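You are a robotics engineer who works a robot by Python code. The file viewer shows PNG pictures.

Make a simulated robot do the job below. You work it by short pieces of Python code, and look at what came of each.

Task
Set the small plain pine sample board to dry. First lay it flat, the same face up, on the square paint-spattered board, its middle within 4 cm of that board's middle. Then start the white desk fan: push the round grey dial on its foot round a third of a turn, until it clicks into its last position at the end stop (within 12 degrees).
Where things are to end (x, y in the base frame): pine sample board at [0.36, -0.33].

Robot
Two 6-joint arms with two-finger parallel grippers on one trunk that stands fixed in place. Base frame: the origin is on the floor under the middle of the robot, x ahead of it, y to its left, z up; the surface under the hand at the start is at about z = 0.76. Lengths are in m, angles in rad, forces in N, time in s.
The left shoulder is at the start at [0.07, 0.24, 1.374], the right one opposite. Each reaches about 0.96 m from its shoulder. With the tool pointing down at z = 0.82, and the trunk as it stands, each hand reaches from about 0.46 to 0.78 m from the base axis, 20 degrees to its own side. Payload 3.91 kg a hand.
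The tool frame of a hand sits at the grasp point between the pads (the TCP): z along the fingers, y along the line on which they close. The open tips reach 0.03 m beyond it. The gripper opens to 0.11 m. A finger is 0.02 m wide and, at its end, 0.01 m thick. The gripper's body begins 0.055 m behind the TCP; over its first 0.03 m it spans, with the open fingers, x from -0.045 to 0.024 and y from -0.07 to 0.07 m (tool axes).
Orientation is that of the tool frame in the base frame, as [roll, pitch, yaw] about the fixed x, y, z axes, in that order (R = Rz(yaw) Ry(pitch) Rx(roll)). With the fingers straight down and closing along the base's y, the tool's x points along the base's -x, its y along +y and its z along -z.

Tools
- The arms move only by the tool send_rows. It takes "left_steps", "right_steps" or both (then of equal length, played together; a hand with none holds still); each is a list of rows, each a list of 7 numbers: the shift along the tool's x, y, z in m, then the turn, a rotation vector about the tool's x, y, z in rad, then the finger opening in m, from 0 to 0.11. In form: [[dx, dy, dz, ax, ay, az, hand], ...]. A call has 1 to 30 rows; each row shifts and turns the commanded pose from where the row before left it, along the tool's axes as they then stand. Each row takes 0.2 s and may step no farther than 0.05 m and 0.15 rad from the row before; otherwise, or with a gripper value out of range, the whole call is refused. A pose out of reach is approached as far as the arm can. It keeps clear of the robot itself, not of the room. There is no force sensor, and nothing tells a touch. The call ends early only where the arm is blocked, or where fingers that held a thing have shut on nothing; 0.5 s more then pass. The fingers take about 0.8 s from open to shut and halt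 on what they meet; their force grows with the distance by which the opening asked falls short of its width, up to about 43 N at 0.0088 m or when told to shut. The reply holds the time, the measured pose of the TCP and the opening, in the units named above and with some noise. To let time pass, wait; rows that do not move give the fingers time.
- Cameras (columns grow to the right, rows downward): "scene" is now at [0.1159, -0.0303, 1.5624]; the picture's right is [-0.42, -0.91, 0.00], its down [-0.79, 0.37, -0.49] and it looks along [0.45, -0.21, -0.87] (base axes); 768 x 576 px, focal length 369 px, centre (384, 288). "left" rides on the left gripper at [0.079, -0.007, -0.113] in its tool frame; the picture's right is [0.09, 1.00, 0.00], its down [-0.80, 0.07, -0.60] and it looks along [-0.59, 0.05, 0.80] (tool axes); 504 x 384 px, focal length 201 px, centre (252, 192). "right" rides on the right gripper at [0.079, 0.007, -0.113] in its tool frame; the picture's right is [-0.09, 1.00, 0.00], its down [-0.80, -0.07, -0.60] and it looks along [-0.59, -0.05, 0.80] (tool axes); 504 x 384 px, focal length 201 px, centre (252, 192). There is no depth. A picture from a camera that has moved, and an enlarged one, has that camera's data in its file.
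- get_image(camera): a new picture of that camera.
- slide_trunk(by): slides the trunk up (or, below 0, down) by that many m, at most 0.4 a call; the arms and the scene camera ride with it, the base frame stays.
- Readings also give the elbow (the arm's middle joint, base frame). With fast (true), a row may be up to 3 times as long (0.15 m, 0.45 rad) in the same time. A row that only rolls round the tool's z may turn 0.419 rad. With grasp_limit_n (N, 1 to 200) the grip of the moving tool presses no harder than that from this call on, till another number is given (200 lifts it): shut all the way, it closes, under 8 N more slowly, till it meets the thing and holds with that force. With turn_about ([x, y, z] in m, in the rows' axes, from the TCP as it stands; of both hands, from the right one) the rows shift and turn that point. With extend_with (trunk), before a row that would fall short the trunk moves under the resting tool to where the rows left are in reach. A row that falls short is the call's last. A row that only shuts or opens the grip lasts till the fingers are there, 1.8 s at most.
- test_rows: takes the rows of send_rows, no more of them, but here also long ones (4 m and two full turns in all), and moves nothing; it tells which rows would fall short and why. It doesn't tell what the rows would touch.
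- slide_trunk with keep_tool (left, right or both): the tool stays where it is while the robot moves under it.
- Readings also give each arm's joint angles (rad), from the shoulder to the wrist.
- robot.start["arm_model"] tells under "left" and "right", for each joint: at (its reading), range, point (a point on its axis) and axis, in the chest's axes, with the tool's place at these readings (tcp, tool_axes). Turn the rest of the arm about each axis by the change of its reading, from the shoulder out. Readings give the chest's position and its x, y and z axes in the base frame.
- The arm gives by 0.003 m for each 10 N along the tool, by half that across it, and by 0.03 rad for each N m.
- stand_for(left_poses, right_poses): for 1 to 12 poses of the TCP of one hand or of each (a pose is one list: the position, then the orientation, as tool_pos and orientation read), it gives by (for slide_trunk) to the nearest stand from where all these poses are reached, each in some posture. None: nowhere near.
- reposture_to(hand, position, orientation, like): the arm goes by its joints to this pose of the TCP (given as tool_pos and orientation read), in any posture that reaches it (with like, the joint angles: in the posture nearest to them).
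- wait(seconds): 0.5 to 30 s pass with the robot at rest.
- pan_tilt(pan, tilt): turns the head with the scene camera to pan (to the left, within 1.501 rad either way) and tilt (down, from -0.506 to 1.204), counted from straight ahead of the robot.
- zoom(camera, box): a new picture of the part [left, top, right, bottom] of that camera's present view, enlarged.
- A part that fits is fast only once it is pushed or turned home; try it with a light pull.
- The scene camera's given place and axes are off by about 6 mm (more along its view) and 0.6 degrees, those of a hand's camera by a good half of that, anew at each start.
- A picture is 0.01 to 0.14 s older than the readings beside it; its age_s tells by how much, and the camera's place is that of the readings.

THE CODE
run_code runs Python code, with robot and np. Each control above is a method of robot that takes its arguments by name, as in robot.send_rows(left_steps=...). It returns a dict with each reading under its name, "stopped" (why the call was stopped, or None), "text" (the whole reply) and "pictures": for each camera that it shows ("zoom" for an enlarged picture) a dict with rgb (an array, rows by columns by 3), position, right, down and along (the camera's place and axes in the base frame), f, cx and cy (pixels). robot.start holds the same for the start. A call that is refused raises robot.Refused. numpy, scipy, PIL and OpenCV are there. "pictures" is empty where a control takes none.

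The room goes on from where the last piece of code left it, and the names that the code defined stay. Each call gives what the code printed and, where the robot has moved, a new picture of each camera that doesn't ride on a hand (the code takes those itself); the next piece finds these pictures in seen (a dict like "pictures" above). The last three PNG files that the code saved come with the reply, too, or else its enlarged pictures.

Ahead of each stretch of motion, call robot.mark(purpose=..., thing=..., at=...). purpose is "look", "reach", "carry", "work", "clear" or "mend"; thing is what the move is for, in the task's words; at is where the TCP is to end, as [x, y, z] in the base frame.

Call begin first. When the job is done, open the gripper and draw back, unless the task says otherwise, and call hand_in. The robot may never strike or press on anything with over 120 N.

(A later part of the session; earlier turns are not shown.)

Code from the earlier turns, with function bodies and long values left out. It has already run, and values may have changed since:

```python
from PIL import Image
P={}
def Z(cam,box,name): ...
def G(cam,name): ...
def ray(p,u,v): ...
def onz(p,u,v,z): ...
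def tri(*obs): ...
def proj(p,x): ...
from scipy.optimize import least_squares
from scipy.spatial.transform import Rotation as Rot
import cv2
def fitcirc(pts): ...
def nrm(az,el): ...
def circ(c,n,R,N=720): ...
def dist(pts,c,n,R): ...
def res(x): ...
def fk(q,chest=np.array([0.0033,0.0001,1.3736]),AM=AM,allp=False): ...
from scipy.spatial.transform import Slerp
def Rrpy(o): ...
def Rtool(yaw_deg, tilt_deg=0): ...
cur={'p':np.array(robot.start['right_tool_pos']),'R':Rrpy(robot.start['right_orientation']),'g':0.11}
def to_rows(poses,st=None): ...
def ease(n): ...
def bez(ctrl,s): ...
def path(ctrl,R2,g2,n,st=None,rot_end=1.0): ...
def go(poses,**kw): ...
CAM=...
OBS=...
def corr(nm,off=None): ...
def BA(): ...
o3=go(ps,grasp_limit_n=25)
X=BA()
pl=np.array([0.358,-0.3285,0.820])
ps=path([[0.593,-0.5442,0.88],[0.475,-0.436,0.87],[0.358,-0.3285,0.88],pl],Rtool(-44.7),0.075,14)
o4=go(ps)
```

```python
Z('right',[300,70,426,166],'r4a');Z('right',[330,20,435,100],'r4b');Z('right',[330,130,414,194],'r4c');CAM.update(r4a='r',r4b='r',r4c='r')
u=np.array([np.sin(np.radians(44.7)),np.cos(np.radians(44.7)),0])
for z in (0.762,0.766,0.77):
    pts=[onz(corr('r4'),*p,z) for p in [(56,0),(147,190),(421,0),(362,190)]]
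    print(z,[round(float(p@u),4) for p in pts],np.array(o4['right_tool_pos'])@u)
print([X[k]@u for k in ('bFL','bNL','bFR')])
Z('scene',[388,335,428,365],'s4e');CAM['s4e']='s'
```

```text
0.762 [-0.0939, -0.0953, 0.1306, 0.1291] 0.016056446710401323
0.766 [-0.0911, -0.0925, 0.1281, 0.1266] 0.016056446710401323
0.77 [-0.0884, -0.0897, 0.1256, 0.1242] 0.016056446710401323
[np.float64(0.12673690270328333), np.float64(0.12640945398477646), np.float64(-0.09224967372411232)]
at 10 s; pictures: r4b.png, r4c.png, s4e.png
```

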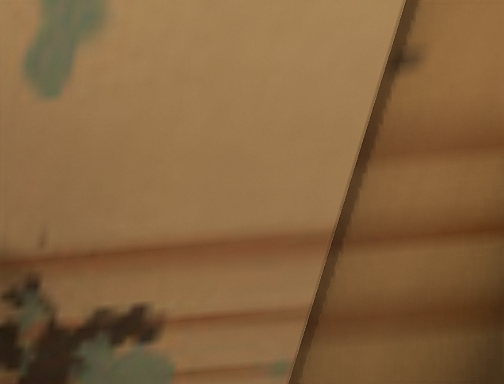

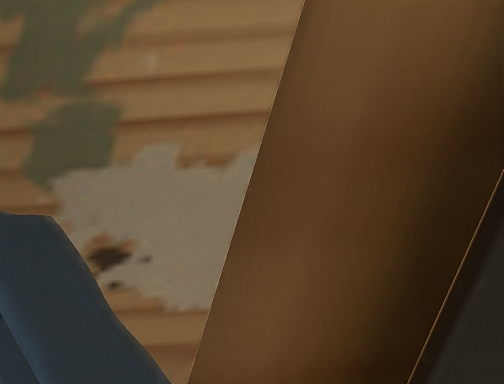

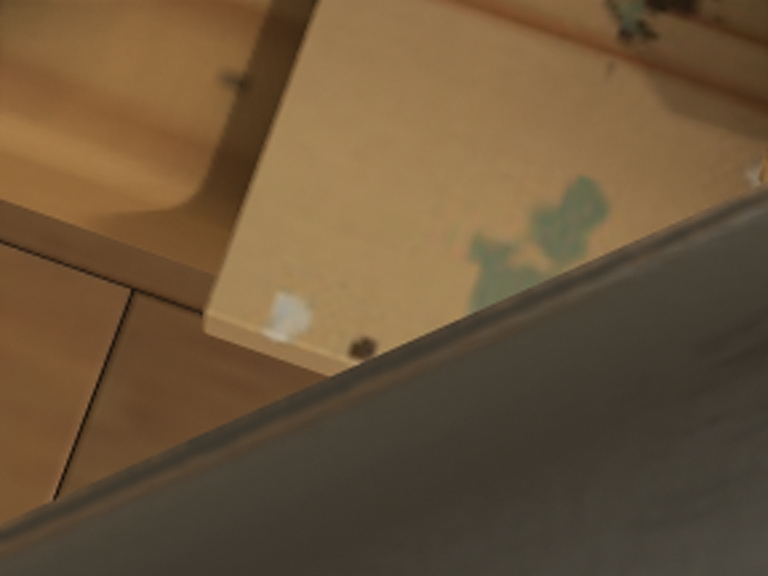

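```python
pl=np.array([0.3585,-0.3280,0.7992])
robot.mark(purpose='carry',thing='pine sample board',at=pl.tolist())
ps=path([pl],Rtool(-44.7),0.075,4)
o5=go(ps)
robot.mark(purpose='clear',thing='pine sample board',at=pl.tolist())
o5=go([(pl,Rtool(-44.7),0.11)])
G('right','r5');Z('scene',[388,186,424,213],'s5d');Z('scene',[350,165,440,232],'s5f');CAM.update(r5='r',s5d='s',s5f='s')
```

```text
t 11.4 stopped None pos [0.3563, -0.3299, 0.8022] err [-0.0022 -0.0019  0.003 ] rot err [-0.0039 -0.0017  0.0016] gap 0.0892 q [-0.243, 0.29, 0.0, 1.895, 0.279, -1.637, 0.871] chest [0.002, 0.0001, 1.3738]
t 12.4 stopped None pos [0.3548, -0.3283, 0.801] err [-0.0037 -0.0003  0.0018] rot err [-0.0047 -0.001   0.0016] gap 0.1098 q [-0.244, 0.286, 0.0, 1.892, 0.274, -1.634, 0.869] chest [0.0021, 0.0001, 1.3736]
at 12 s; pictures: scene, r5.png, s5d.png, s5f.png
```

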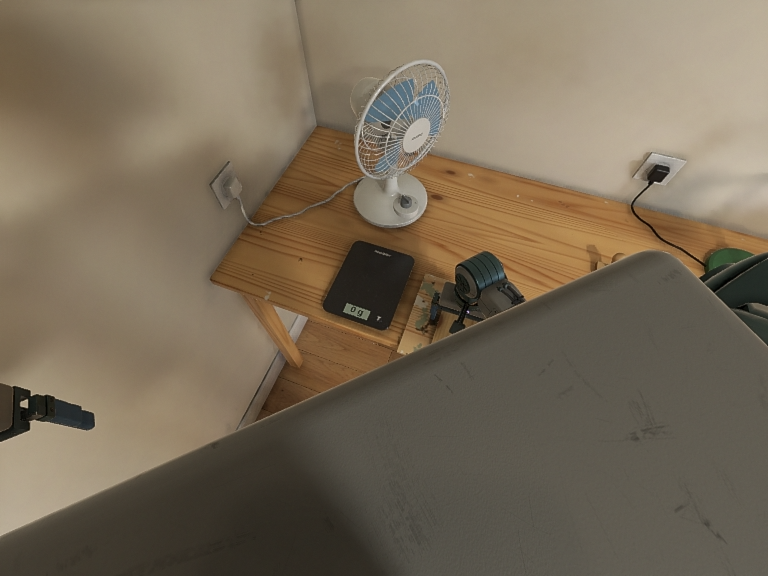

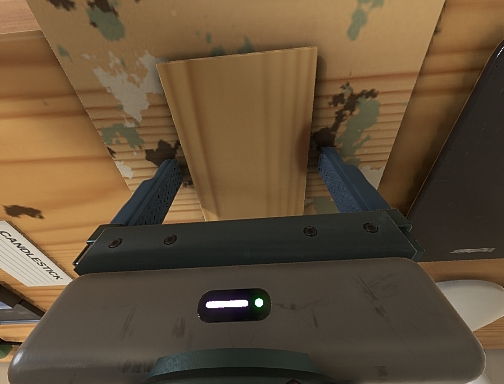

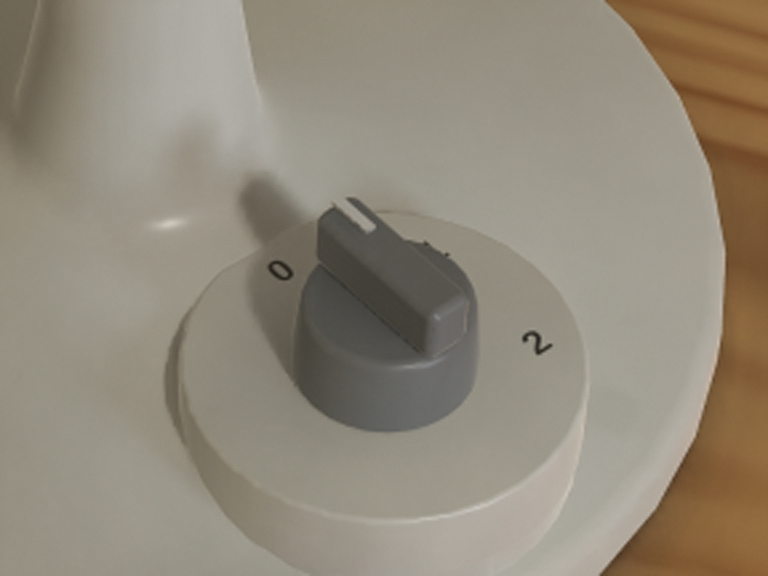

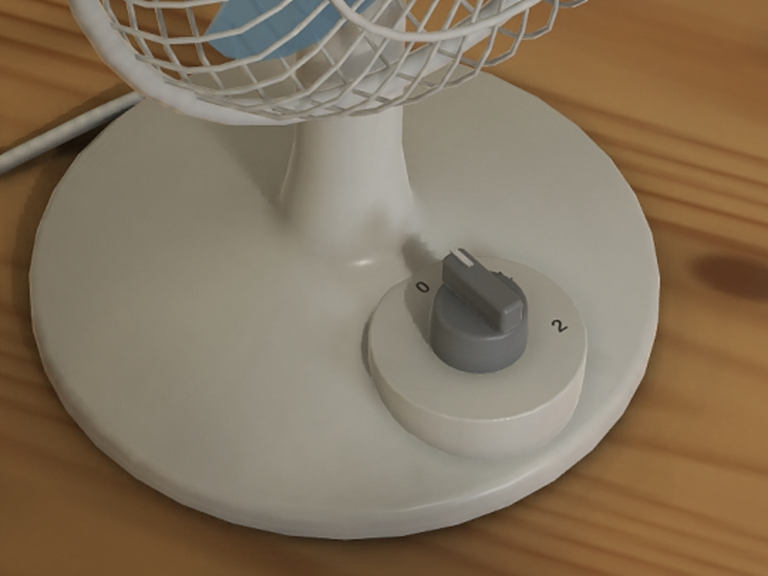

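```python
pts=[(143,350),(160,290),(215,238),(420,213),(490,252),(540,315),(551,380),(520,445),(450,493),(360,512),(260,495),(180,440)]
zb=0.7954
cc,rb_,_=fitcirc([onz(corr('zd'),*p,zb) for p in pts]);print(cc,rb_)
for p in [(244,263),(402,243),(502,335)]:
    d=onz(corr('zd'),*p,zb)[:2]-cc;print(np.linalg.norm(d),np.degrees(np.arctan2(d[1],d[0])))
D=dict(c=cc,zb=zb,rb=rb_,rk=0.0155,hk=0.0145,az=14.3,lt=0.0155,lp=0.0185,w=0.0045,hb=0.011)
def dial_lines(D,az=None):
    az=np.radians(D['az'] if az is None else az);c=np.r_[D['c'],D['zb']];n=np.array([0,0,1.])
    L=[circ(c,n,D['rb'],60),circ(c,n,D['rk'],60),circ(c+n*D['hk'],n,D['rk'],60)]
    a=np.array([np.cos(az),np.sin(az),0]);b=np.cross(n,a)
    q=np.array([c+a*D['lp']+b*D['w'],c+a*D['lp']-b*D['w'],c-a*D['lt']-b*D['w'],c-a*D['lt']+b*D['w'],c+a*D['lp']+b*D['w']])+n*D['hk']
    L+=[q,q+n*D['hb']]+[np.array([p,p+n*D['hb']]) for p in q[:4]]
    return L
def overlay(nm,L,out,scale=1,col=(255,0,0)):
    im=P[nm]['rgb'].copy()
    if scale!=1: im=cv2.resize(im,None,fx=scale,fy=scale,interpolation=cv2.INTER_CUBIC)
    for l in L:
        uv=proj(corr(nm),l)*scale
        cv2.polylines(im,[np.round((uv-.5)*16).astype(np.int32)],False,col,1,cv2.LINE_AA,4)
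    Image.fromarray(im).save(out)
overlay('s5d',dial_lines(D),'o1.png');overlay('r2d',dial_lines(D),'o2.png',1.5);overlay('rd',dial_lines(D),'o3.png',1.5)
```

```text
[ 0.7136 -0.3708] 0.03445078959968028
0.026724565747188175 15.151848948218646
0.02707755456544116 -46.54828868729716
0.026782165858202832 -105.13507779018965
at 12 s; pictures: o1.png, o2.png, o3.png
```

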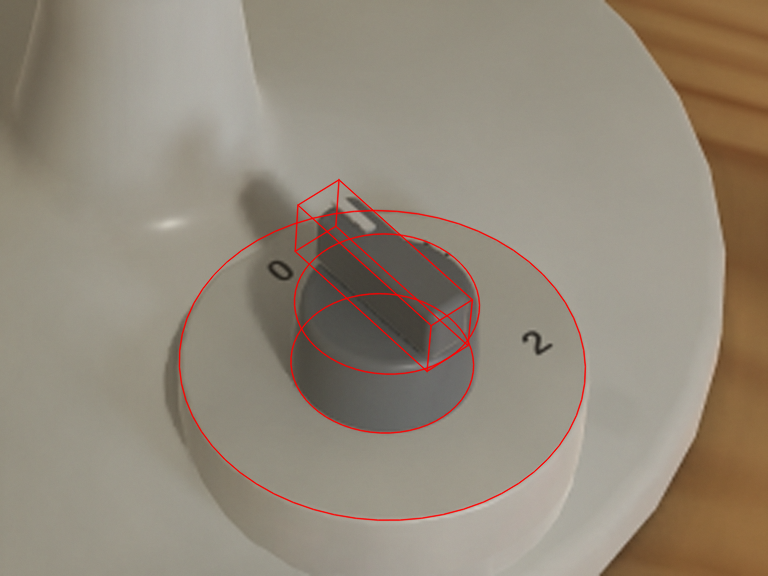

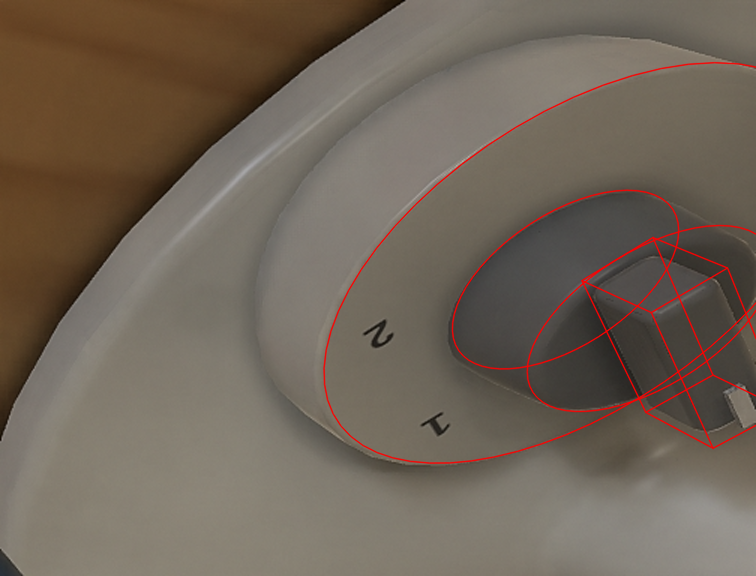

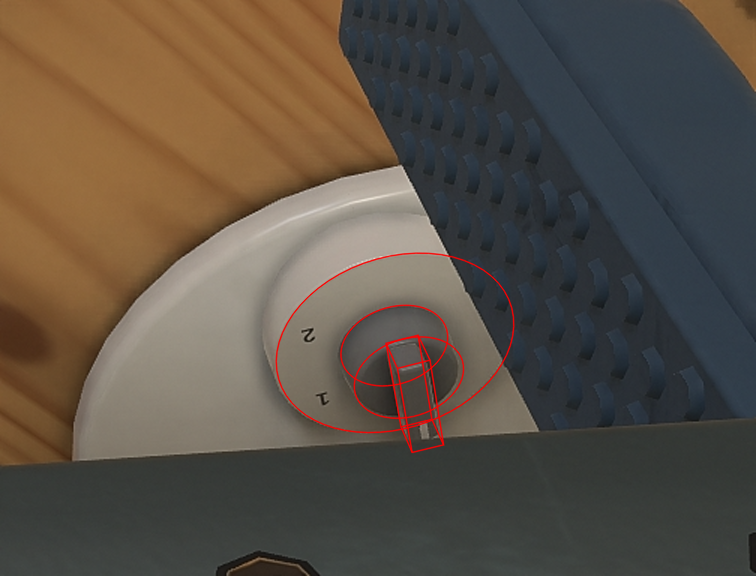

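```python
D.update(c=np.array([0.7136,-0.3712]),lt=0.0147,lp=0.0147,w=0.004,az=14.7)
def finger_pts(rr=0.006):
    prof=[(0.01-rr+rr*np.sin(a),0.03-rr+rr*np.cos(a)) for a in np.linspace(0,np.pi/2,31)]+[(0.01,z) for z in np.linspace(0.03-rr,0.0,30)]
    prof+= [(-y,z) for y,z in prof]
    return np.array([(x,y,z) for x in np.linspace(-.01,.01,81) for y,z in prof])
FP=finger_pts()
TILT=52
def push_pose(alpha,psi,rc=0.0115,gap=0.0,clear=0.0017,FP=FP):
    R=Rtool(psi,TILT);W=FP@R.T
    z=D['zb']+D['hk']+clear-W[:,2].min()
    band=W[W[:,2]+z<D['zb']+D['hk']+D['hb']-0.0005]
    t=np.radians(D['az']+180-alpha);a=np.array([np.cos(t),np.sin(t)]);n=np.array([a[1],-a[0]])
    sc=band[:,:2]@n;sel=band[sc>sc.max()-0.00008,:2]
    s=sel[np.argmin(sel@a)] if alpha<5 else sel.mean(0)
    return np.r_[D['c']+a*rc-n*(D['w']+gap)-s,z],R
def boxpts(x,y,z,n=9):
    return np.array([(a,b,c) for a in np.linspace(*x,n) for b in np.linspace(*y,2*n) for c in np.linspace(*z,n)])
HAND=np.r_[boxpts((-.045,.024),(-.07,.07),(-.085,-.055)),boxpts((-.05,.035),(-.078,.078),(-.125,-.08)),boxpts((-.055,.055),(-.06,.06),(-.245,-.125)),boxpts((-.012,.012),(-.025,.025),(-.055,0))]
CAMB=boxpts((.06,.112),(-.012,.026),(-.15,-.10))
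def cage_clear(W):
    c=np.array([0.7375,-0.365,1.033]);n=nrm(np.radians(-165.5),0)
    d=W-c;f=d@n;r=np.linalg.norm(d-np.outer(f,n),axis=1)
    prof=np.array([(0.043,0),(0.043,0.04),(0.040,0.082),(0.034,0.11),(0.022,0.128),(0,0.136),(-0.03,0.13),(-0.05,0.1)])
    pp=np.concatenate([np.linspace(a,b,12) for a,b in zip(prof[:-1],prof[1:])])
    return np.min(np.hypot(f[:,None]-pp[:,0],r[:,None]-pp[:,1]))
def ik(p,R,q0):
    idx=[0,1,3,4,5,6]
    def f(x):
        q=np.zeros(7);q[idx]=x;pp,RR=fk(q)
        return np.r_[pp-p,0.3*Rot.from_matrix(RR@R.T).as_rotvec()]
    s=least_squares(f,np.array(q0)[idx]);q=np.zeros(7);q[idx]=s.x
    return q,np.abs(s.fun).max()
psi_of=lambda al: 12-32*al/120
q=o5['right_joint angles']
p0,R0=push_pose(0,psi_of(0),gap=0.005)
pre2=p0-R0[:,2]*0.03
print('pre',pre2)
up=[(cur['p']+np.array([0.0005*i*i,0,h]),cur['R'],0.11) for i,h in enumerate((0.005,0.018,0.04))]
st=dict(p=up[-1][0],R=up[-1][1],g=0.11)
def path2(ctrl,R2,g2,n,st):
    ctrl=[st['p']]+list(ctrl)
    ss=np.linspace(0,1,400);X_=np.array([bez(ctrl,s) for s in ss]);L=np.r_[0,np.cumsum(np.linalg.norm(np.diff(X_,axis=0),axis=1))]
    sl=Slerp([0,1],Rot.from_matrix([st['R'],R2]));t=np.arange(1,n+1)/n
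    e=t+t**2-t**3;er=ease(n)
    return [(bez(ctrl,np.interp(a*L[-1],L,ss)),sl(b).as_matrix(),float(st['g']+(g2-st['g'])*min(1,tt*1.6))) for a,b,tt in zip(e,er,t)]
trav=path2([st['p']+[0.012,0,0.075],pre2-R0[:,2]*0.12,pre2],R0,0.0,14,st)
for p,R,g in up+trav:
    q,e=ik(p,R,q);print(p,round(g,3),q.round(2),round(e,4),'cage',round(cage_clear(HAND@R.T+p),3),'camz',round((CAMB@R.T+p)[:,2].min(),3))
for al in range(0,121,15):
    p,R=push_pose(al,psi_of(al));q,e=ik(p,R,q)
    print(al,p,q.round(2),round(e,4),'cage',round(cage_clear(HAND@R.T+p),3),'camz',round((CAMB@R.T+p)[:,2].min(),3),'elbow',fk(q,allp=True)[2][3].round(2))
rows=to_rows(up+trav);print(np.max([np.linalg.norm(r[:3]) for r in rows]),np.max([np.linalg.norm(r[3:6]) for r in rows]))
print(robot.test_rows(right_steps=to_rows(up+trav+[(*push_pose(al,psi_of(al)),0.0) for al in range(0,121,15)]))['text'])
```

```text
pre [ 0.676  -0.3992  0.8564]
[ 0.3585 -0.328   0.8042] 0.11 [-0.24  0.28  0.    1.89  0.28 -1.64  0.87] 0.0 cage 0.237 camz 0.904
[ 0.359  -0.328   0.8172] 0.11 [-0.23  0.3   0.    1.92  0.29 -1.68  0.88] 0.0 cage 0.235 camz 0.917
[ 0.3605 -0.328   0.8392] 0.11 [-0.22  0.31  0.    1.97  0.31 -1.73  0.9 ] 0.0 cage 0.231 camz 0.939
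[ 0.3725 -0.3314  0.8632] 0.097 [-0.19  0.34  0.    2.01  0.34 -1.79  0.91] 0.0 cage 0.219 camz 0.962
[ 0.3956 -0.3396  0.8807] 0.085 [-0.14  0.36  0.    2.01  0.36 -1.8   0.89] 0.0 cage 0.2 camz 0.976
[ 0.424  -0.3497  0.8925] 0.072 [-0.09  0.38  0.    1.98  0.36 -1.77  0.83] 0.0 cage 0.178 camz 0.981
[ 0.4551 -0.3604  0.8998] 0.06 [-0.04  0.4   0.    1.94  0.36 -1.71  0.74] 0.0 cage 0.156 camz 0.979
[ 0.4876 -0.3708  0.9036] 0.047 [-0.    0.41  0.    1.9   0.35 -1.61  0.64] 0.0 cage 0.135 camz 0.971
[ 0.5202 -0.3803  0.9042] 0.035 [ 0.03  0.41  0.    1.84  0.36 -1.49  0.52] 0.0 cage 0.118 camz 0.958
[ 0.552  -0.3885  0.9019] 0.022 [ 0.06  0.42  0.    1.77  0.37 -1.35  0.4 ] 0.0 cage 0.1 camz 0.941
[ 0.582  -0.395   0.8971] 0.009 [ 0.09  0.42  0.    1.69  0.4  -1.2   0.26] 0.0 cage 0.084 camz 0.921
[ 0.6093 -0.3994  0.8901] 0.0 [ 0.11  0.41  0.    1.61  0.44 -1.06  0.11] 0.0 cage 0.071 camz 0.9
[ 0.6327 -0.4016  0.8816] 0.0 [ 0.14  0.4   0.    1.52  0.51 -0.93 -0.05] 0.0 cage 0.061 camz 0.878
[ 0.6515 -0.4019  0.8726] 0.0 [ 0.17  0.39  0.    1.43  0.59 -0.82 -0.22] 0.0 cage 0.055 camz 0.859
[ 0.6651 -0.4009  0.8644] 0.0 [ 0.19  0.38  0.    1.36  0.67 -0.74 -0.36] 0.0 cage 0.051 camz 0.844
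[ 0.6733 -0.3997  0.8586] 0.0 [ 0.21  0.37  0.    1.31  0.73 -0.7  -0.46] 0.0 cage 0.048 camz 0.833
[ 0.676  -0.3992  0.8564] 0.0 [ 0.22  0.37  0.    1.29  0.75 -0.69 -0.5 ] 0.0 cage 0.047 camz 0.83
0 [ 0.6979 -0.3894  0.8379] [ 0.28  0.33  0.    1.17  0.76 -0.65 -0.57] 0.0 cage 0.03 camz 0.811 elbow [ 0.2  -0.37  1.01]
15 [ 0.6858 -0.3874  0.8379] [ 0.24  0.32  0.    1.24  0.63 -0.63 -0.42] 0.0 cage 0.038 camz 0.811 elbow [ 0.18 -0.37  1.  ]
30 [ 0.6823 -0.3828  0.8379] [ 0.22  0.29  0.    1.27  0.5  -0.62 -0.27] 0.0 cage 0.039 camz 0.811 elbow [ 0.18 -0.36  1.  ]
45 [ 0.6804 -0.3776  0.8379] [ 0.21  0.27  0.    1.3   0.36 -0.62 -0.12] 0.0 cage 0.037 camz 0.811 elbow [ 0.17 -0.35  0.99]
60 [ 0.6798 -0.3723  0.8379] [ 0.21  0.24  0.    1.31  0.22 -0.62  0.02] 0.0 cage 0.035 camz 0.811 elbow [ 0.17 -0.34  0.99]
75 [ 0.6804 -0.3669  0.8379] [ 0.21  0.21  0.    1.32  0.09 -0.64  0.15] 0.0 cage 0.031 camz 0.811 elbow [ 0.17 -0.32  0.99]
90 [ 0.6822 -0.362   0.8379] [ 0.22  0.18  0.    1.32 -0.04 -0.65  0.27] 0.0 cage 0.027 camz 0.811 elbow [ 0.18 -0.31  0.98]
105 [ 0.685  -0.3581  0.8379] [ 0.23  0.15  0.    1.31 -0.16 -0.67  0.39] 0.0 cage 0.022 camz 0.811 elbow [ 0.18 -0.3   0.98]
120 [ 0.6884 -0.3553  0.8379] [ 0.24  0.12  0.    1.3  -0.27 -0.7   0.5 ] 0.0 cage 0.018 camz 0.811 elbow [ 0.19 -0.29  0.98]
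0.03424454549925596 0.1464992557592076
every row is in reach
at 12 s; pictures: scene
```

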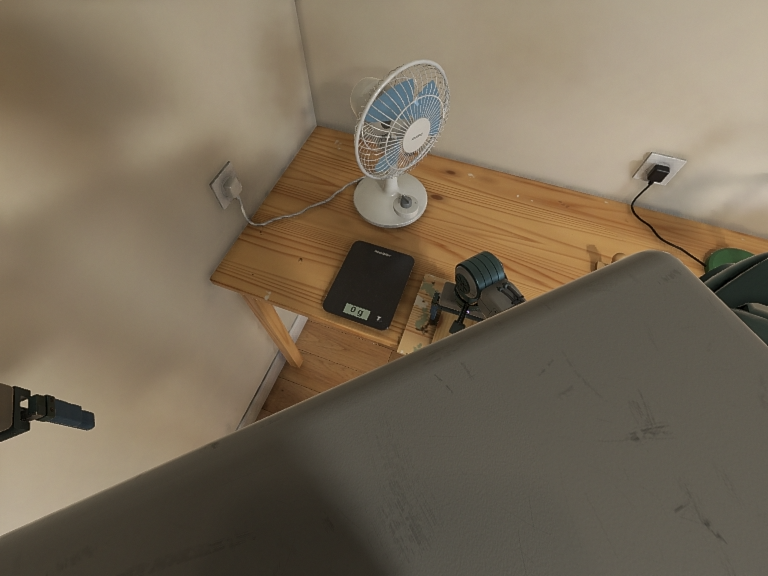

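```python
Z('scene',[340,290,404,338],'s6t');CAM['s6t']='s'
def boxlines(x,y,z,p,R):
    L=[]
    for a in x:
        for b in y: L.append(np.array([(a,b,z[0]),(a,b,z[1])]))
    for a in x:
        for c in z: L.append(np.array([(a,y[0],c),(a,y[1],c)]))
    for b in y:
        for c in z: L.append(np.array([(x[0],b,c),(x[1],b,c)]))
    return [l@R.T+p for l in L]
p3=np.array(o3['right_tool_pos']);R3=Rrpy(o3['right_orientation'])
overlay('s3h',boxlines((.06,.112),(-.012,.026),(-.15,-.10),p3,R3)+boxlines((-.045,.024),(-.07,.07),(-.085,-.055),p3,R3)+boxlines((-.05,.035),(-.078,.078),(-.125,-.08),p3,R3),'o1.png')
print(tri((corr('rs'),431,190),(corr('s'),378.5,319)))
def cyl_clear(W):
    c=np.array([0.7375,-0.365,1.033]);n=nrm(np.radians(-165.5),0)
    d=W-c;f=d@n;r=np.linalg.norm(d-np.outer(f,n),axis=1)
    return np.min(np.hypot(np.maximum(f-.043,0),np.maximum(r-.135,0)))
for TILT in (52,55,58):
    for al,ps_ in ((0,12),(60,-2),(120,-16),(120,-20)):
        p,R=push_pose(al,ps_);W=HAND@R.T+p
        print(TILT,al,ps_,round(cage_clear(W),3),round(cyl_clear(W),3),round((CAMB@R.T+p)[:,2].min(),3))
```

```text
(array([ 0.4404, -0.1668,  0.7793]), [np.float64(3.525153419380384e-05), np.float64(3.525153419381097e-05)])
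52 0 12 0.03 0.014 0.811
52 60 -2 0.036 0.015 0.811
52 120 -16 0.02 0.002 0.811
52 120 -20 0.018 0.0 0.811
55 0 12 0.034 0.018 0.803
55 60 -2 0.041 0.02 0.803
55 120 -16 0.025 0.006 0.803
55 120 -20 0.022 0.005 0.803
58 0 12 0.038 0.022 0.794
58 60 -2 0.046 0.025 0.794
58 120 -16 0.029 0.011 0.794
58 120 -20 0.027 0.009 0.794
at 12 s; pictures: s6t.png, o1.png
```

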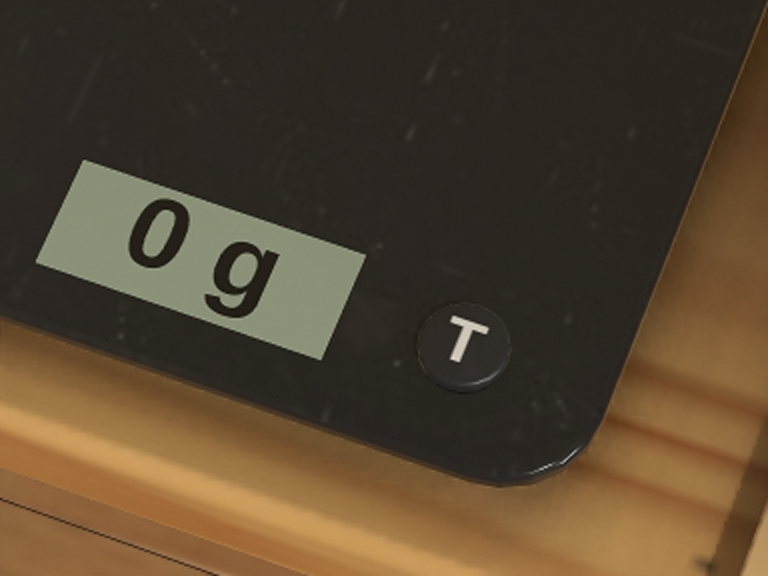

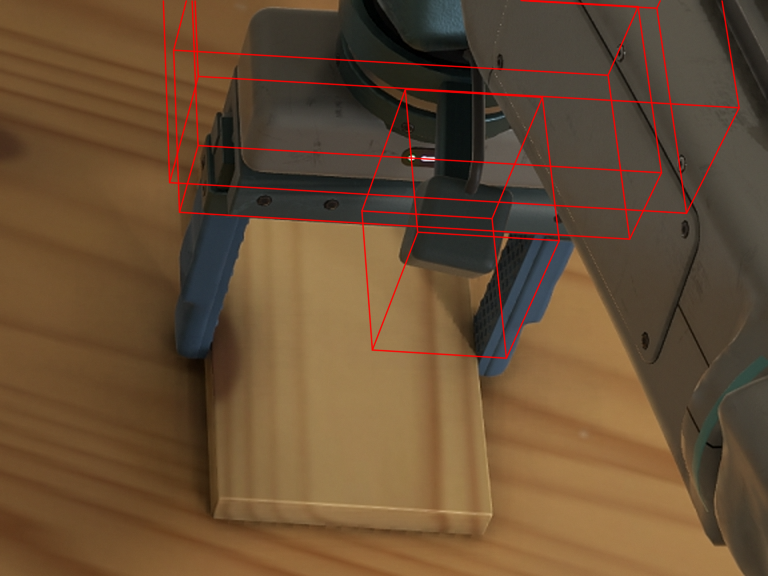

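```python
TILT=56
p0,R0=push_pose(0,psi_of(0),gap=0.005)
p0=p0-0.006*np.array([np.cos(np.radians(14.7)),np.sin(np.radians(14.7)),0])
pre2=p0-R0[:,2]*0.028
print(p0,pre2)
trav=path2([st['p']+[0.012,0,0.075],pre2-R0[:,2]*0.12,pre2],R0,0.0,16,st)
robot.mark(purpose='reach',thing='round grey dial of the fan',at=pre2.tolist())
o6=go(up+trav,grasp_limit_n=200)
G('right','r6');Z('right',[210,100,336,196],'r6d');Z('scene',[380,186,436,228],'s6d');CAM.update(r6='r',r6d='r',s6d='s')
```

```text
[ 0.6928 -0.3959  0.8367] [ 0.6701 -0.4007  0.8523]
t 16.6 stopped None pos [0.6679, -0.4022, 0.8535] err [-0.0022 -0.0015  0.0012] rot err [-0.0037 -0.0004  0.0027] gap 0.0 q [0.176, 0.382, 0.0, 1.316, 0.833, -0.602, -0.562] chest [0.0029, 0.0, 1.3737]
at 17 s; pictures: scene, r6.png, r6d.png, s6d.png
```

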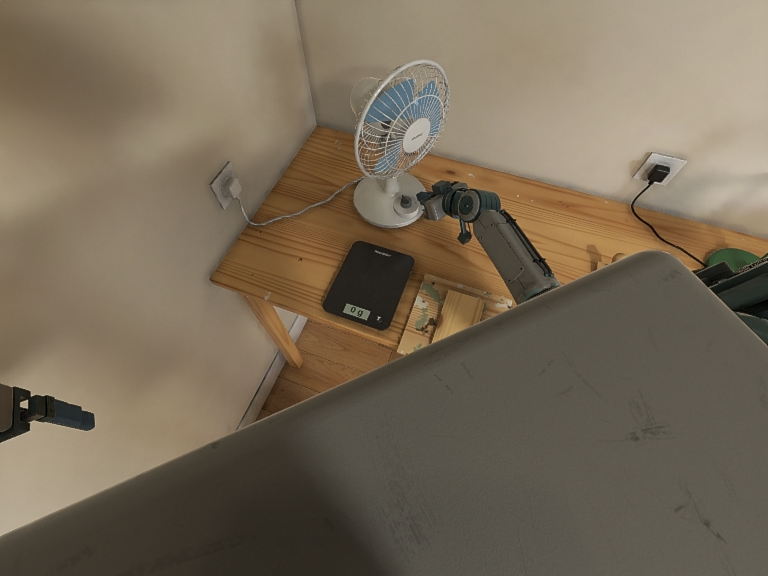

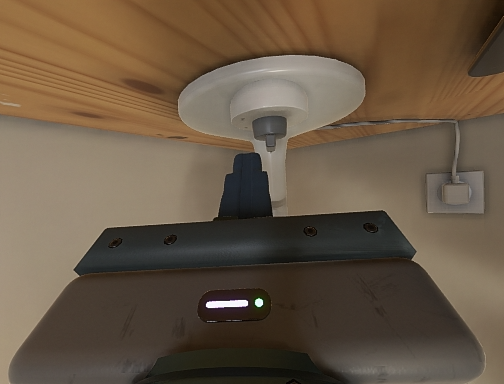

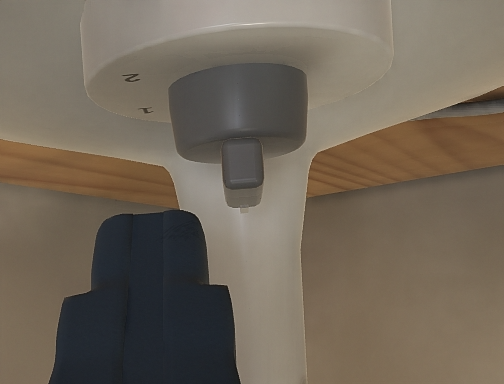

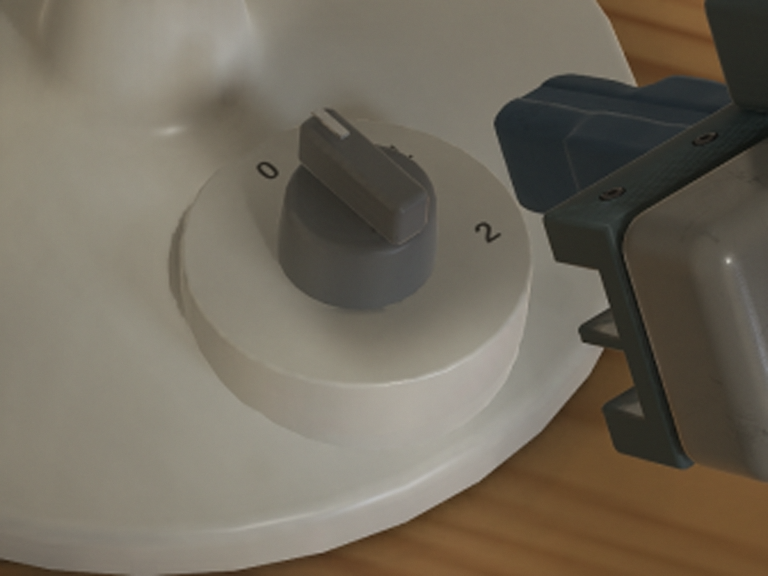

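```python
def finger_lines(o,rr=0.006):
    p=np.array(o['right_tool_pos']);R=Rrpy(o['right_orientation'])
    prof=[(0.01-rr+rr*np.sin(a),0.03-rr+rr*np.cos(a)) for a in np.linspace(0,np.pi/2,8)]+[(0.01,0.01)]
    prof=[(-y,z) for y,z in prof[::-1]]+prof
    return [np.array([(x,y,z) for y,z in prof])@R.T+p for x in (-.01,.01)]
overlay('r6d',dial_lines(D)+finger_lines(o6),'o1.png',2);overlay('s6d',dial_lines(D)+finger_lines(o6),'o2.png',1.3)
```

```text
at 17 s; pictures: o1.png, o2.png
```

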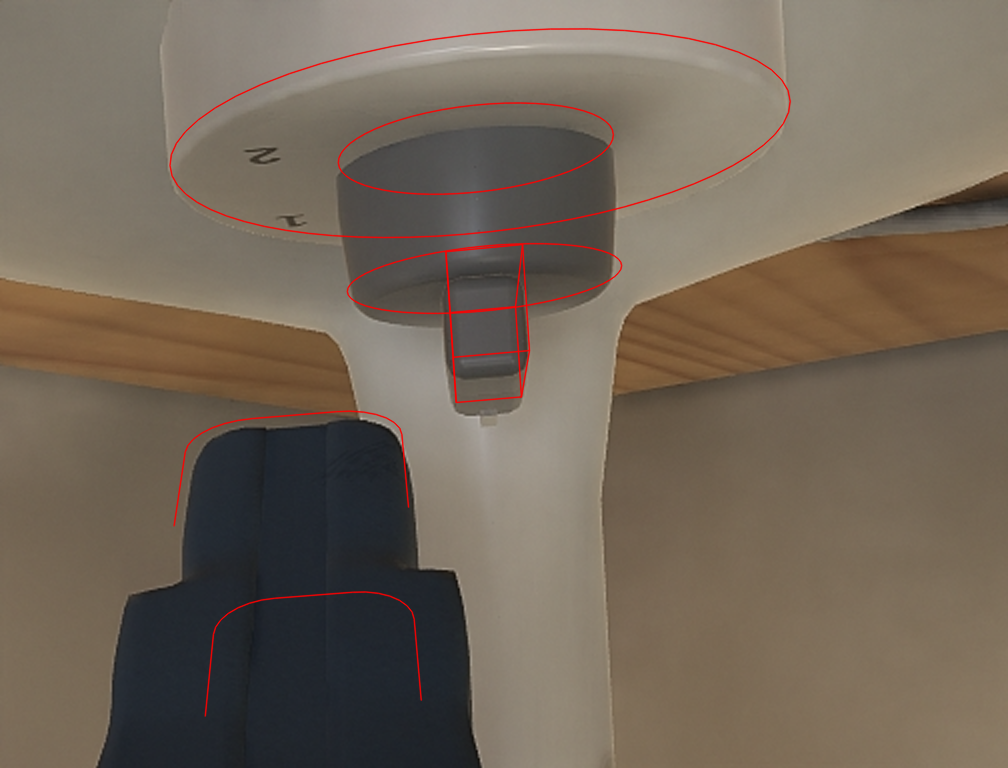

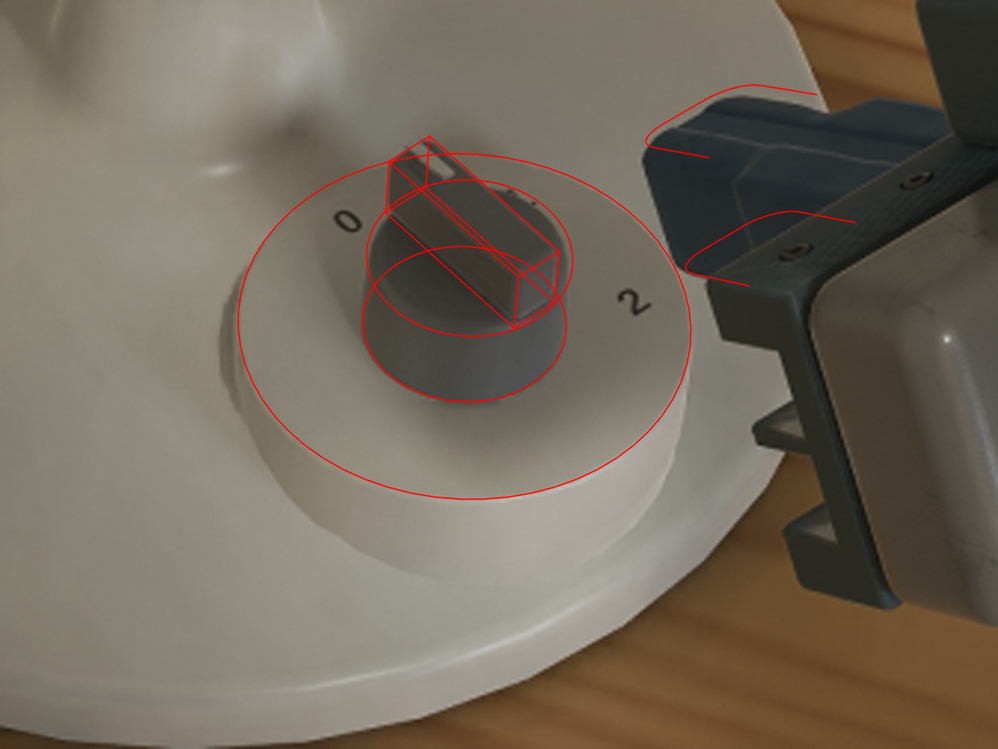

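```python
D0=dict(D)
D.update(c=np.array([0.7138,-0.3722]),zb=0.7964)
def push_pose(alpha,psi,rc=0.0112,gap=0.0,clear=0.0017,FP=FP):
    R=Rtool(psi,TILT);W=FP@R.T
    z=D['zb']+D['hk']+clear-W[:,2].min()
    band=W[W[:,2]+z<D['zb']+D['hk']+D['hb']-0.0007]
    t=np.radians(D['az']+180-alpha);a=np.array([np.cos(t),np.sin(t)]);n=np.array([a[1],-a[0]])
    sc=band[:,:2]@n;w=np.exp((sc-sc.max())/0.00025)
    s=n*sc.max()+a*((band[:,:2]@a)@w/w.sum())
    return np.r_[D['c']+a*rc-n*(D['w']+gap)-s,z],R
def sim(poses,FP,dc=(0,0,0),al=0.0):
    out=[]
    for p,R,*_ in poses:
        W=FP@R.T+p-dc;Bd=W[W[:,2]<D['zb']+D['hk']+D['hb']-0.0005,:2]-D['c']
        while al<170:
            t=np.radians(D['az']+180-al);a=np.array([np.cos(t),np.sin(t)]);n=np.array([a[1],-a[0]])
            if not np.any((np.abs(Bd@a)<D['lt'])&(np.abs(Bd@n)<D['w'])): break
            al+=0.5
        out.append(al)
    return np.array(out)
als=np.arange(0,121,5)
pp=[push_pose(al,psi_of(al)) for al in als]
for al,(p,R) in zip(als,pp): print(al,p)
FPs=finger_pts(0.0005)
for nm,F in (('round',FP),('sharp',np.r_[FPs,np.array([(x,y,.03) for x in np.linspace(-.01,.01,81) for y in np.linspace(-.01,.01,41)])])):
    for dc in [(0,0,0),(.002,0,0),(-.002,0,0),(0,.002,0),(0,-.002,0),(0,0,-.0015)]:
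        print(nm,dc,sim(pp,F,dc)[::3])
```

```text
0 [ 0.6932 -0.3917  0.8377]
5 [ 0.6901 -0.3908  0.8377]
10 [ 0.6879 -0.3898  0.8377]
15 [ 0.6863 -0.3886  0.8377]
20 [ 0.6849 -0.3873  0.8377]
25 [ 0.6837 -0.3858  0.8377]
30 [ 0.6827 -0.3842  0.8377]
35 [ 0.6818 -0.3826  0.8377]
40 [ 0.6811 -0.3809  0.8377]
45 [ 0.6805 -0.3791  0.8377]
50 [ 0.6801 -0.3773  0.8377]
55 [ 0.6798 -0.3756  0.8377]
60 [ 0.6797 -0.3737  0.8377]
65 [ 0.6797 -0.372   0.8377]
70 [ 0.6799 -0.3702  0.8377]
75 [ 0.6802 -0.3685  0.8377]
80 [ 0.6806 -0.3668  0.8377]
85 [ 0.6812 -0.3652  0.8377]
90 [ 0.6818 -0.3636  0.8377]
95 [ 0.6826 -0.3621  0.8377]
100 [ 0.6835 -0.3608  0.8377]
105 [ 0.6845 -0.3595  0.8377]
110 [ 0.6855 -0.3584  0.8377]
115 [ 0.6866 -0.3573  0.8377]
120 [ 0.6878 -0.3561  0.8377]
round (0, 0, 0) [  0.   15.5  30.5  45.5  60.5  76.   91.  106.  121. ]
round (0.002, 0, 0) [  1.5  15.5  28.   41.   54.5  68.   81.5  96.  111.5]
round (-0.002, 0, 0) [  0.   15.5  34.   53.   70.5  87.  102.5 117.  170. ]
round (0, 0.002, 0) [  0.    5.5  20.5  36.5  53.   70.   88.  106.  124.5]
round (0, -0.002, 0) [ 18.   29.   41.5  54.5  67.5  80.5  93.  106.  118.5]
round (0, 0, -0.0015) [  0.   14.5  29.   43.   57.5  72.   86.5 101.  116. ]
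sharp (0, 0, 0) [  0.   31.5  49.   63.   76.   88.   99.5 110.5 122. ]
sharp (0.002, 0, 0) [  1.5  25.   40.5  54.   67.   79.5  91.5 102.5 114.5]
sharp (-0.002, 0, 0) [  0. 170. 170. 170. 170. 170. 170. 170. 170.]
sharp (0, 0.002, 0) [  0.    5.5  30.5  51.5  69.   84.5  98.5 112.  124.5]
sharp (0, -0.002, 0) [170. 170. 170. 170. 170. 170. 170. 170. 170.]
sharp (0, 0, -0.0015) [  0.   25.5  43.5  58.   71.5  84.   95.5 106.5 118. ]
at 17 s; pictures: none, as the robot has not moved
```

```python
FPs=np.r_[finger_pts(0.0005),np.array([(x,y,.03) for x in np.linspace(-.01,.01,81) for y in np.linspace(-.01,.01,41)])]
FPr=np.r_[FP,np.array([(x,y,.03) for x in np.linspace(-.01,.01,81) for y in np.linspace(-.004,.004,21)])]
rc_of=lambda al: np.interp(al,[0,10,60,120],[0.0145,0.0135,0.0128,0.0122])
pp=[push_pose(al,psi_of(al),rc_of(al)) for al in als]
for nm,F in (('round',FPr),('sharp',FPs)):
    for dc in [(0,0,0),(.002,0,0),(-.002,0,0),(0,.002,0),(0,-.002,0),(0,0,-.0015)]:
        print(nm,dc,sim(pp,F,dc)[::3])
print([p for p,R in pp[:4]])
```

```text
round (0, 0, 0) [  0.   15.5  30.5  45.5  60.5  76.   91.  106.  121. ]
round (0.002, 0, 0) [  0.5  15.5  28.   41.5  55.   68.5  82.5  97.  112. ]
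round (-0.002, 0, 0) [  0.   15.5  33.5  51.5  68.5  85.5 101.  116.  170. ]
round (0, 0.002, 0) [  0.    6.5  22.   37.5  54.   70.5  88.  106.  124. ]
round (0, -0.002, 0) [  9.5  26.   39.5  53.5  66.5  80.   93.  106.  118.5]
round (0, 0, -0.0015) [  0.   14.5  29.   43.5  58.   72.5  87.  101.5 116.5]
sharp (0, 0, 0) [  0.   24.5  44.   59.5  73.5  86.5  98.  109.  121.5]
sharp (0.002, 0, 0) [  0.5  22.   38.   52.5  66.   79.   89.  100.5 114. ]
sharp (-0.002, 0, 0) [  0.   30.5  54.   69.5  83.   95.  106.5 117.5 170. ]
sharp (0, 0.002, 0) [  0.    6.5  30.5  50.5  68.   83.5  97.5 111.5 124.5]
sharp (0, -0.002, 0) [170. 170. 170. 170. 170. 170. 170. 170. 170.]
sharp (0, 0, -0.0015) [  0.   22.   40.5  56.   70.   83.   93.  105.  117.5]
[array([ 0.69  , -0.3926,  0.8377]), array([ 0.6873, -0.3912,  0.8377]), array([ 0.6856, -0.39  ,  0.8377]), array([ 0.6841, -0.3886,  0.8377])]
at 17 s; pictures: none, as the robot has not moved
```

```python
OFFS=np.array([0.002,0.0015,-0.0014])
def cmd(al,gap=0.0,**k):
    p,R=push_pose(al,psi_of(al),rc_of(al),gap=gap,**k);return (p+OFFS,R,0.0)
pa,Ra,_=cmd(0,0.004)
robot.mark(purpose='reach',thing='round grey dial of the fan',at=pa.tolist())
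o7=go(path([pa-Ra[:,2]*0.008-Ra[:,1]*0.003,pa],Ra,0.0,4))
Z('right',[210,100,336,196],'r7d');CAM['r7d']='r'
overlay('r7d',dial_lines(D)+finger_lines(o7),'o1.png',2)
Z('scene',[380,186,436,228],'s7d');CAM['s7d']='s'
overlay('s7d',dial_lines(D)+finger_lines(o7),'o2.png',1.3)
```

```text
t 17.8 stopped None pos [0.6915, -0.3953, 0.8383] err [-0.0015 -0.0003  0.002 ] rot err [-0.0037 -0.0004  0.0027] gap 0.0 q [0.244, 0.344, 0.0, 1.197, 0.859, -0.574, -0.648] chest [0.0033, 0.0002, 1.3737]
at 18 s; pictures: scene, o1.png, s7d.png, o2.png
```

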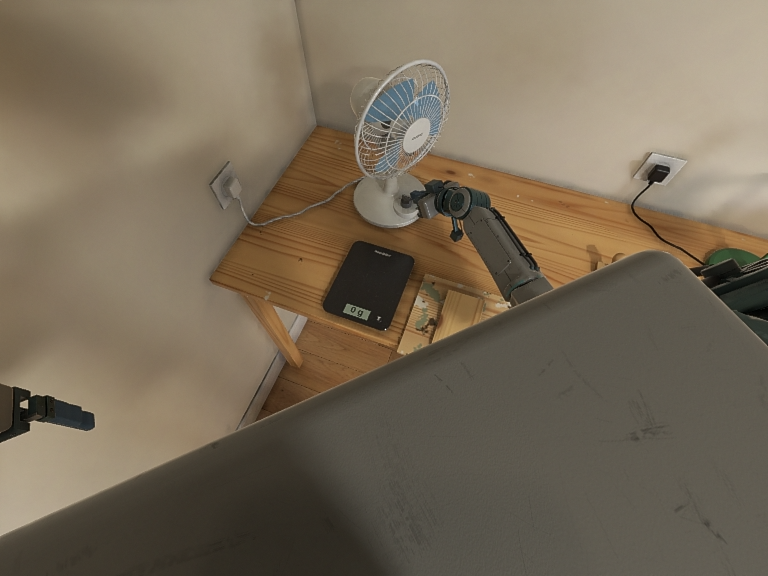

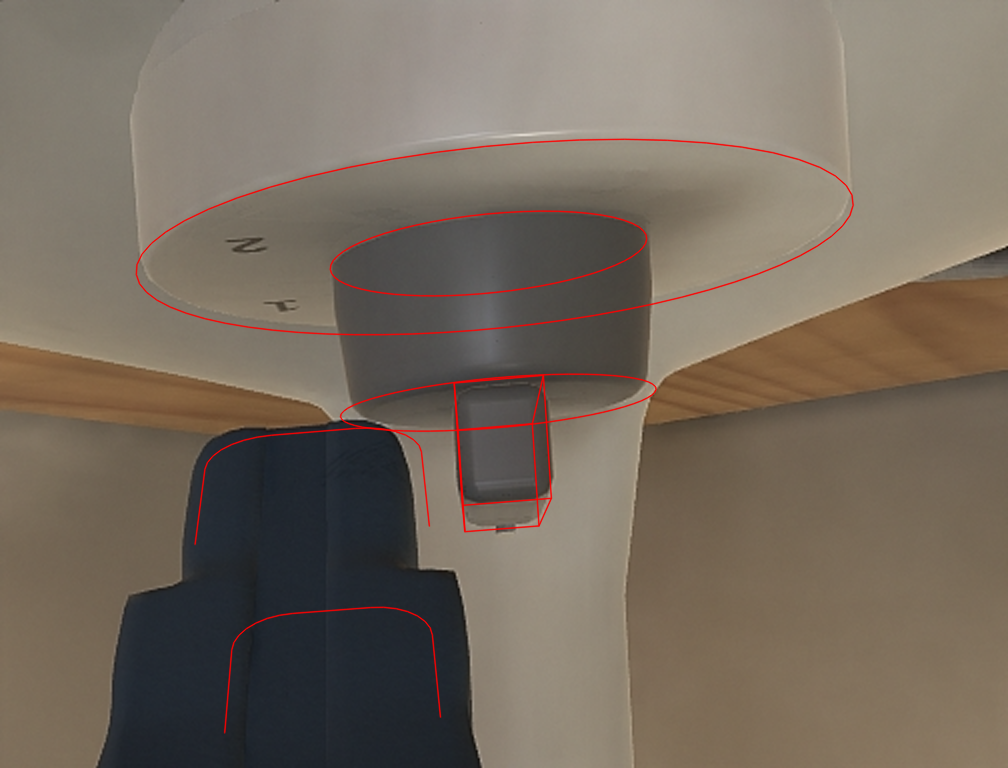

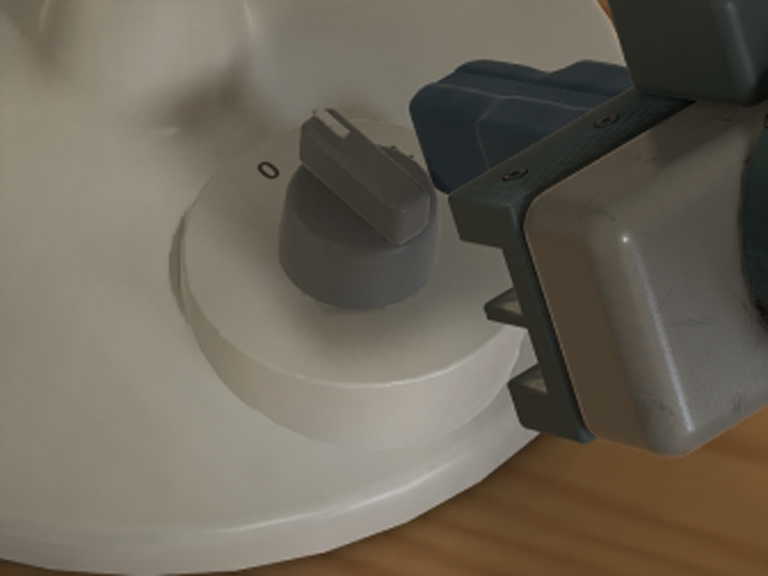

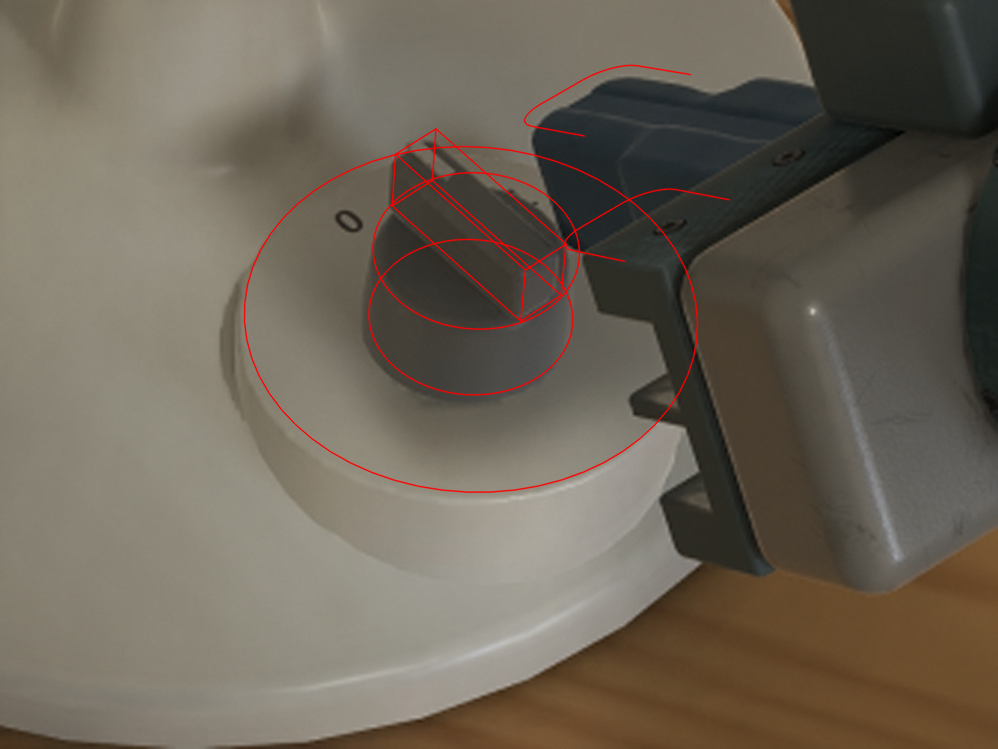

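```python
ps=[cmd(0,0.002)]+[cmd(a) for a in (1,7,15,24,33,42,50,57,61)]
robot.mark(purpose='work',thing='round grey dial of the fan',at=ps[-1][0].tolist())
o8=go(ps)
Z('right',[190,100,316,196],'r8d');CAM['r8d']='r'
overlay('r8d',dial_lines(D,D['az']-60)+finger_lines(o8),'o1.png',2)
Z('scene',[365,175,445,235],'s8d');CAM['s8d']='s'
```

```text
t 20.6 stopped None pos [0.6786, -0.3712, 0.8384] err [-0.002  -0.0005  0.0021] rot err [-0.0047  0.0017  0.0008] gap 0.0 q [0.183, 0.236, 0.0, 1.326, 0.199, -0.536, 0.033] chest [0.0028, 0.0003, 1.3737]
at 21 s; pictures: scene, r8d.png, o1.png, s8d.png
```

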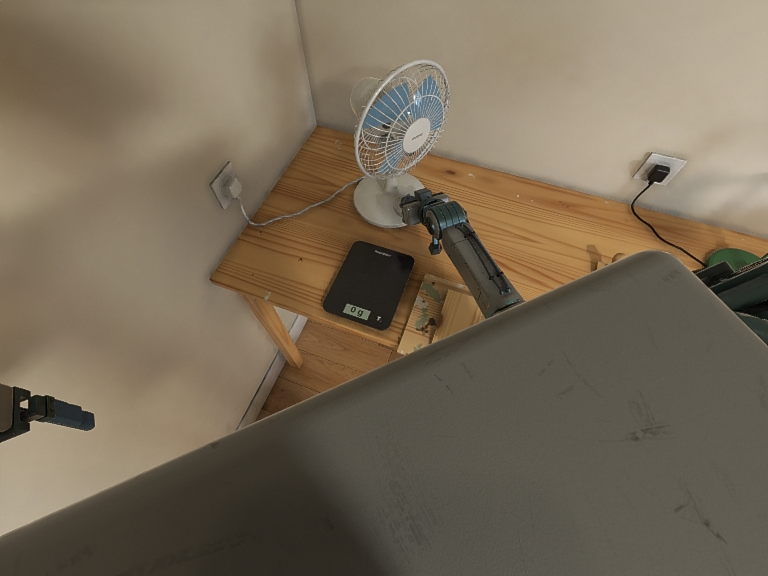

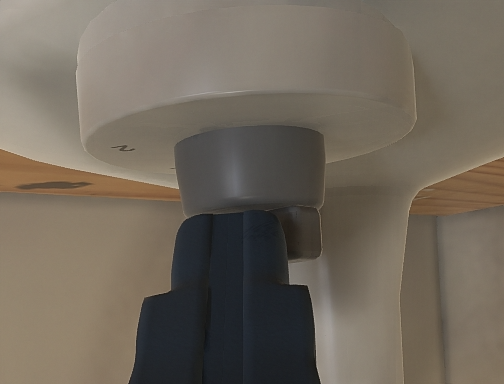

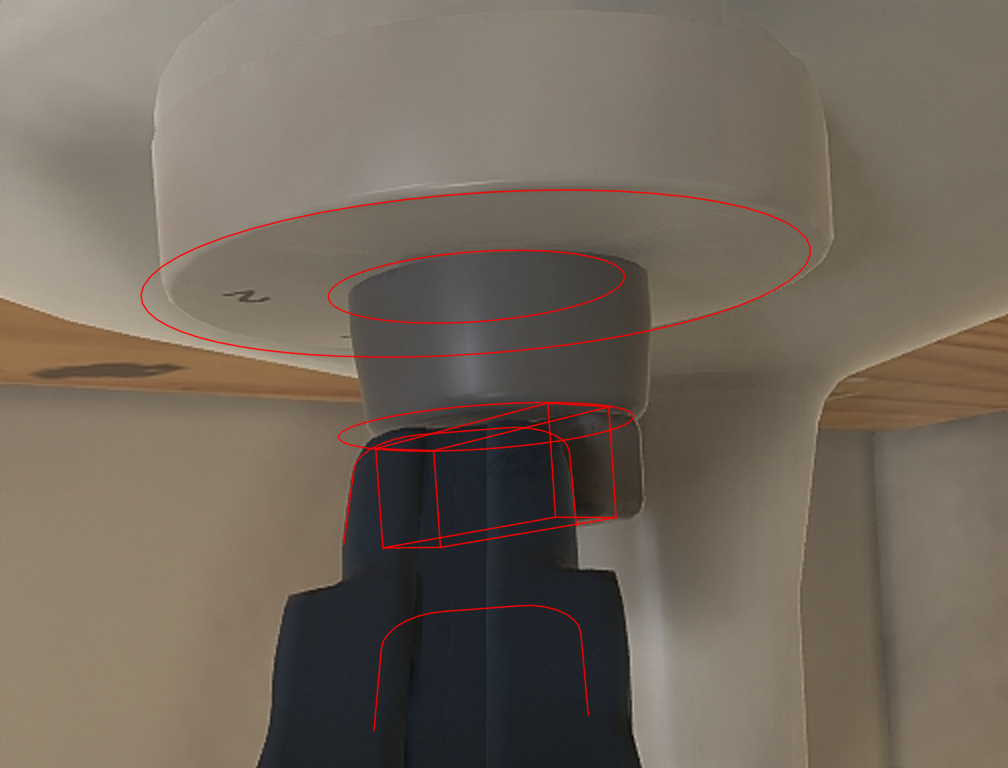

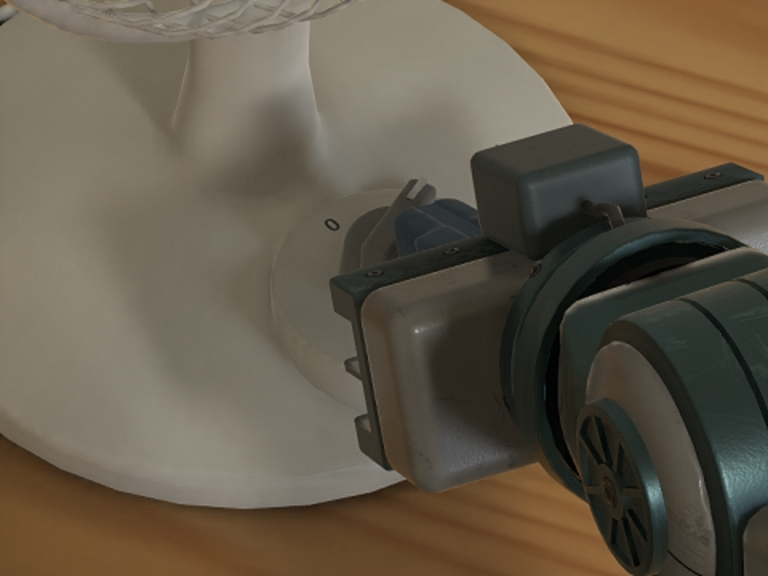

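```python
Z('scene',[388,186,424,213],'s8e');CAM['s8e']='s'
overlay('s8e',dial_lines(D0,D['az']-68)+finger_lines(o8),'o2.png',1.3)
Z('right',[190,100,316,196],'r8d')
overlay('r8d',dial_lines(D,D['az']-68)+finger_lines(o8),'o1.png',2)
print(onz(corr('s8d'),333,224,0.7954),onz(corr('s7d'),268,170,0.7954),onz(corr('s6d'),267,170,0.7954))
d=onz(corr('s8d'),424,180,0.7954+0.026)[:2]-D0['c'];print(np.linalg.norm(d),np.degrees(np.arctan2(d[1],d[0])))
d=onz(corr('s7d'),319,110,0.7954+0.026)[:2]-D0['c'];print(np.linalg.norm(d),np.degrees(np.arctan2(d[1],d[0])))
```

```text
[ 0.7397 -0.3644  0.7954] [ 0.7397 -0.364   0.7954] [ 0.7395 -0.364   0.7954]
0.014901342489174818 -53.07248314517111
0.014917106916431814 10.974806923577548
at 24 s; pictures: o2.png, r8d.png, o1.png
```

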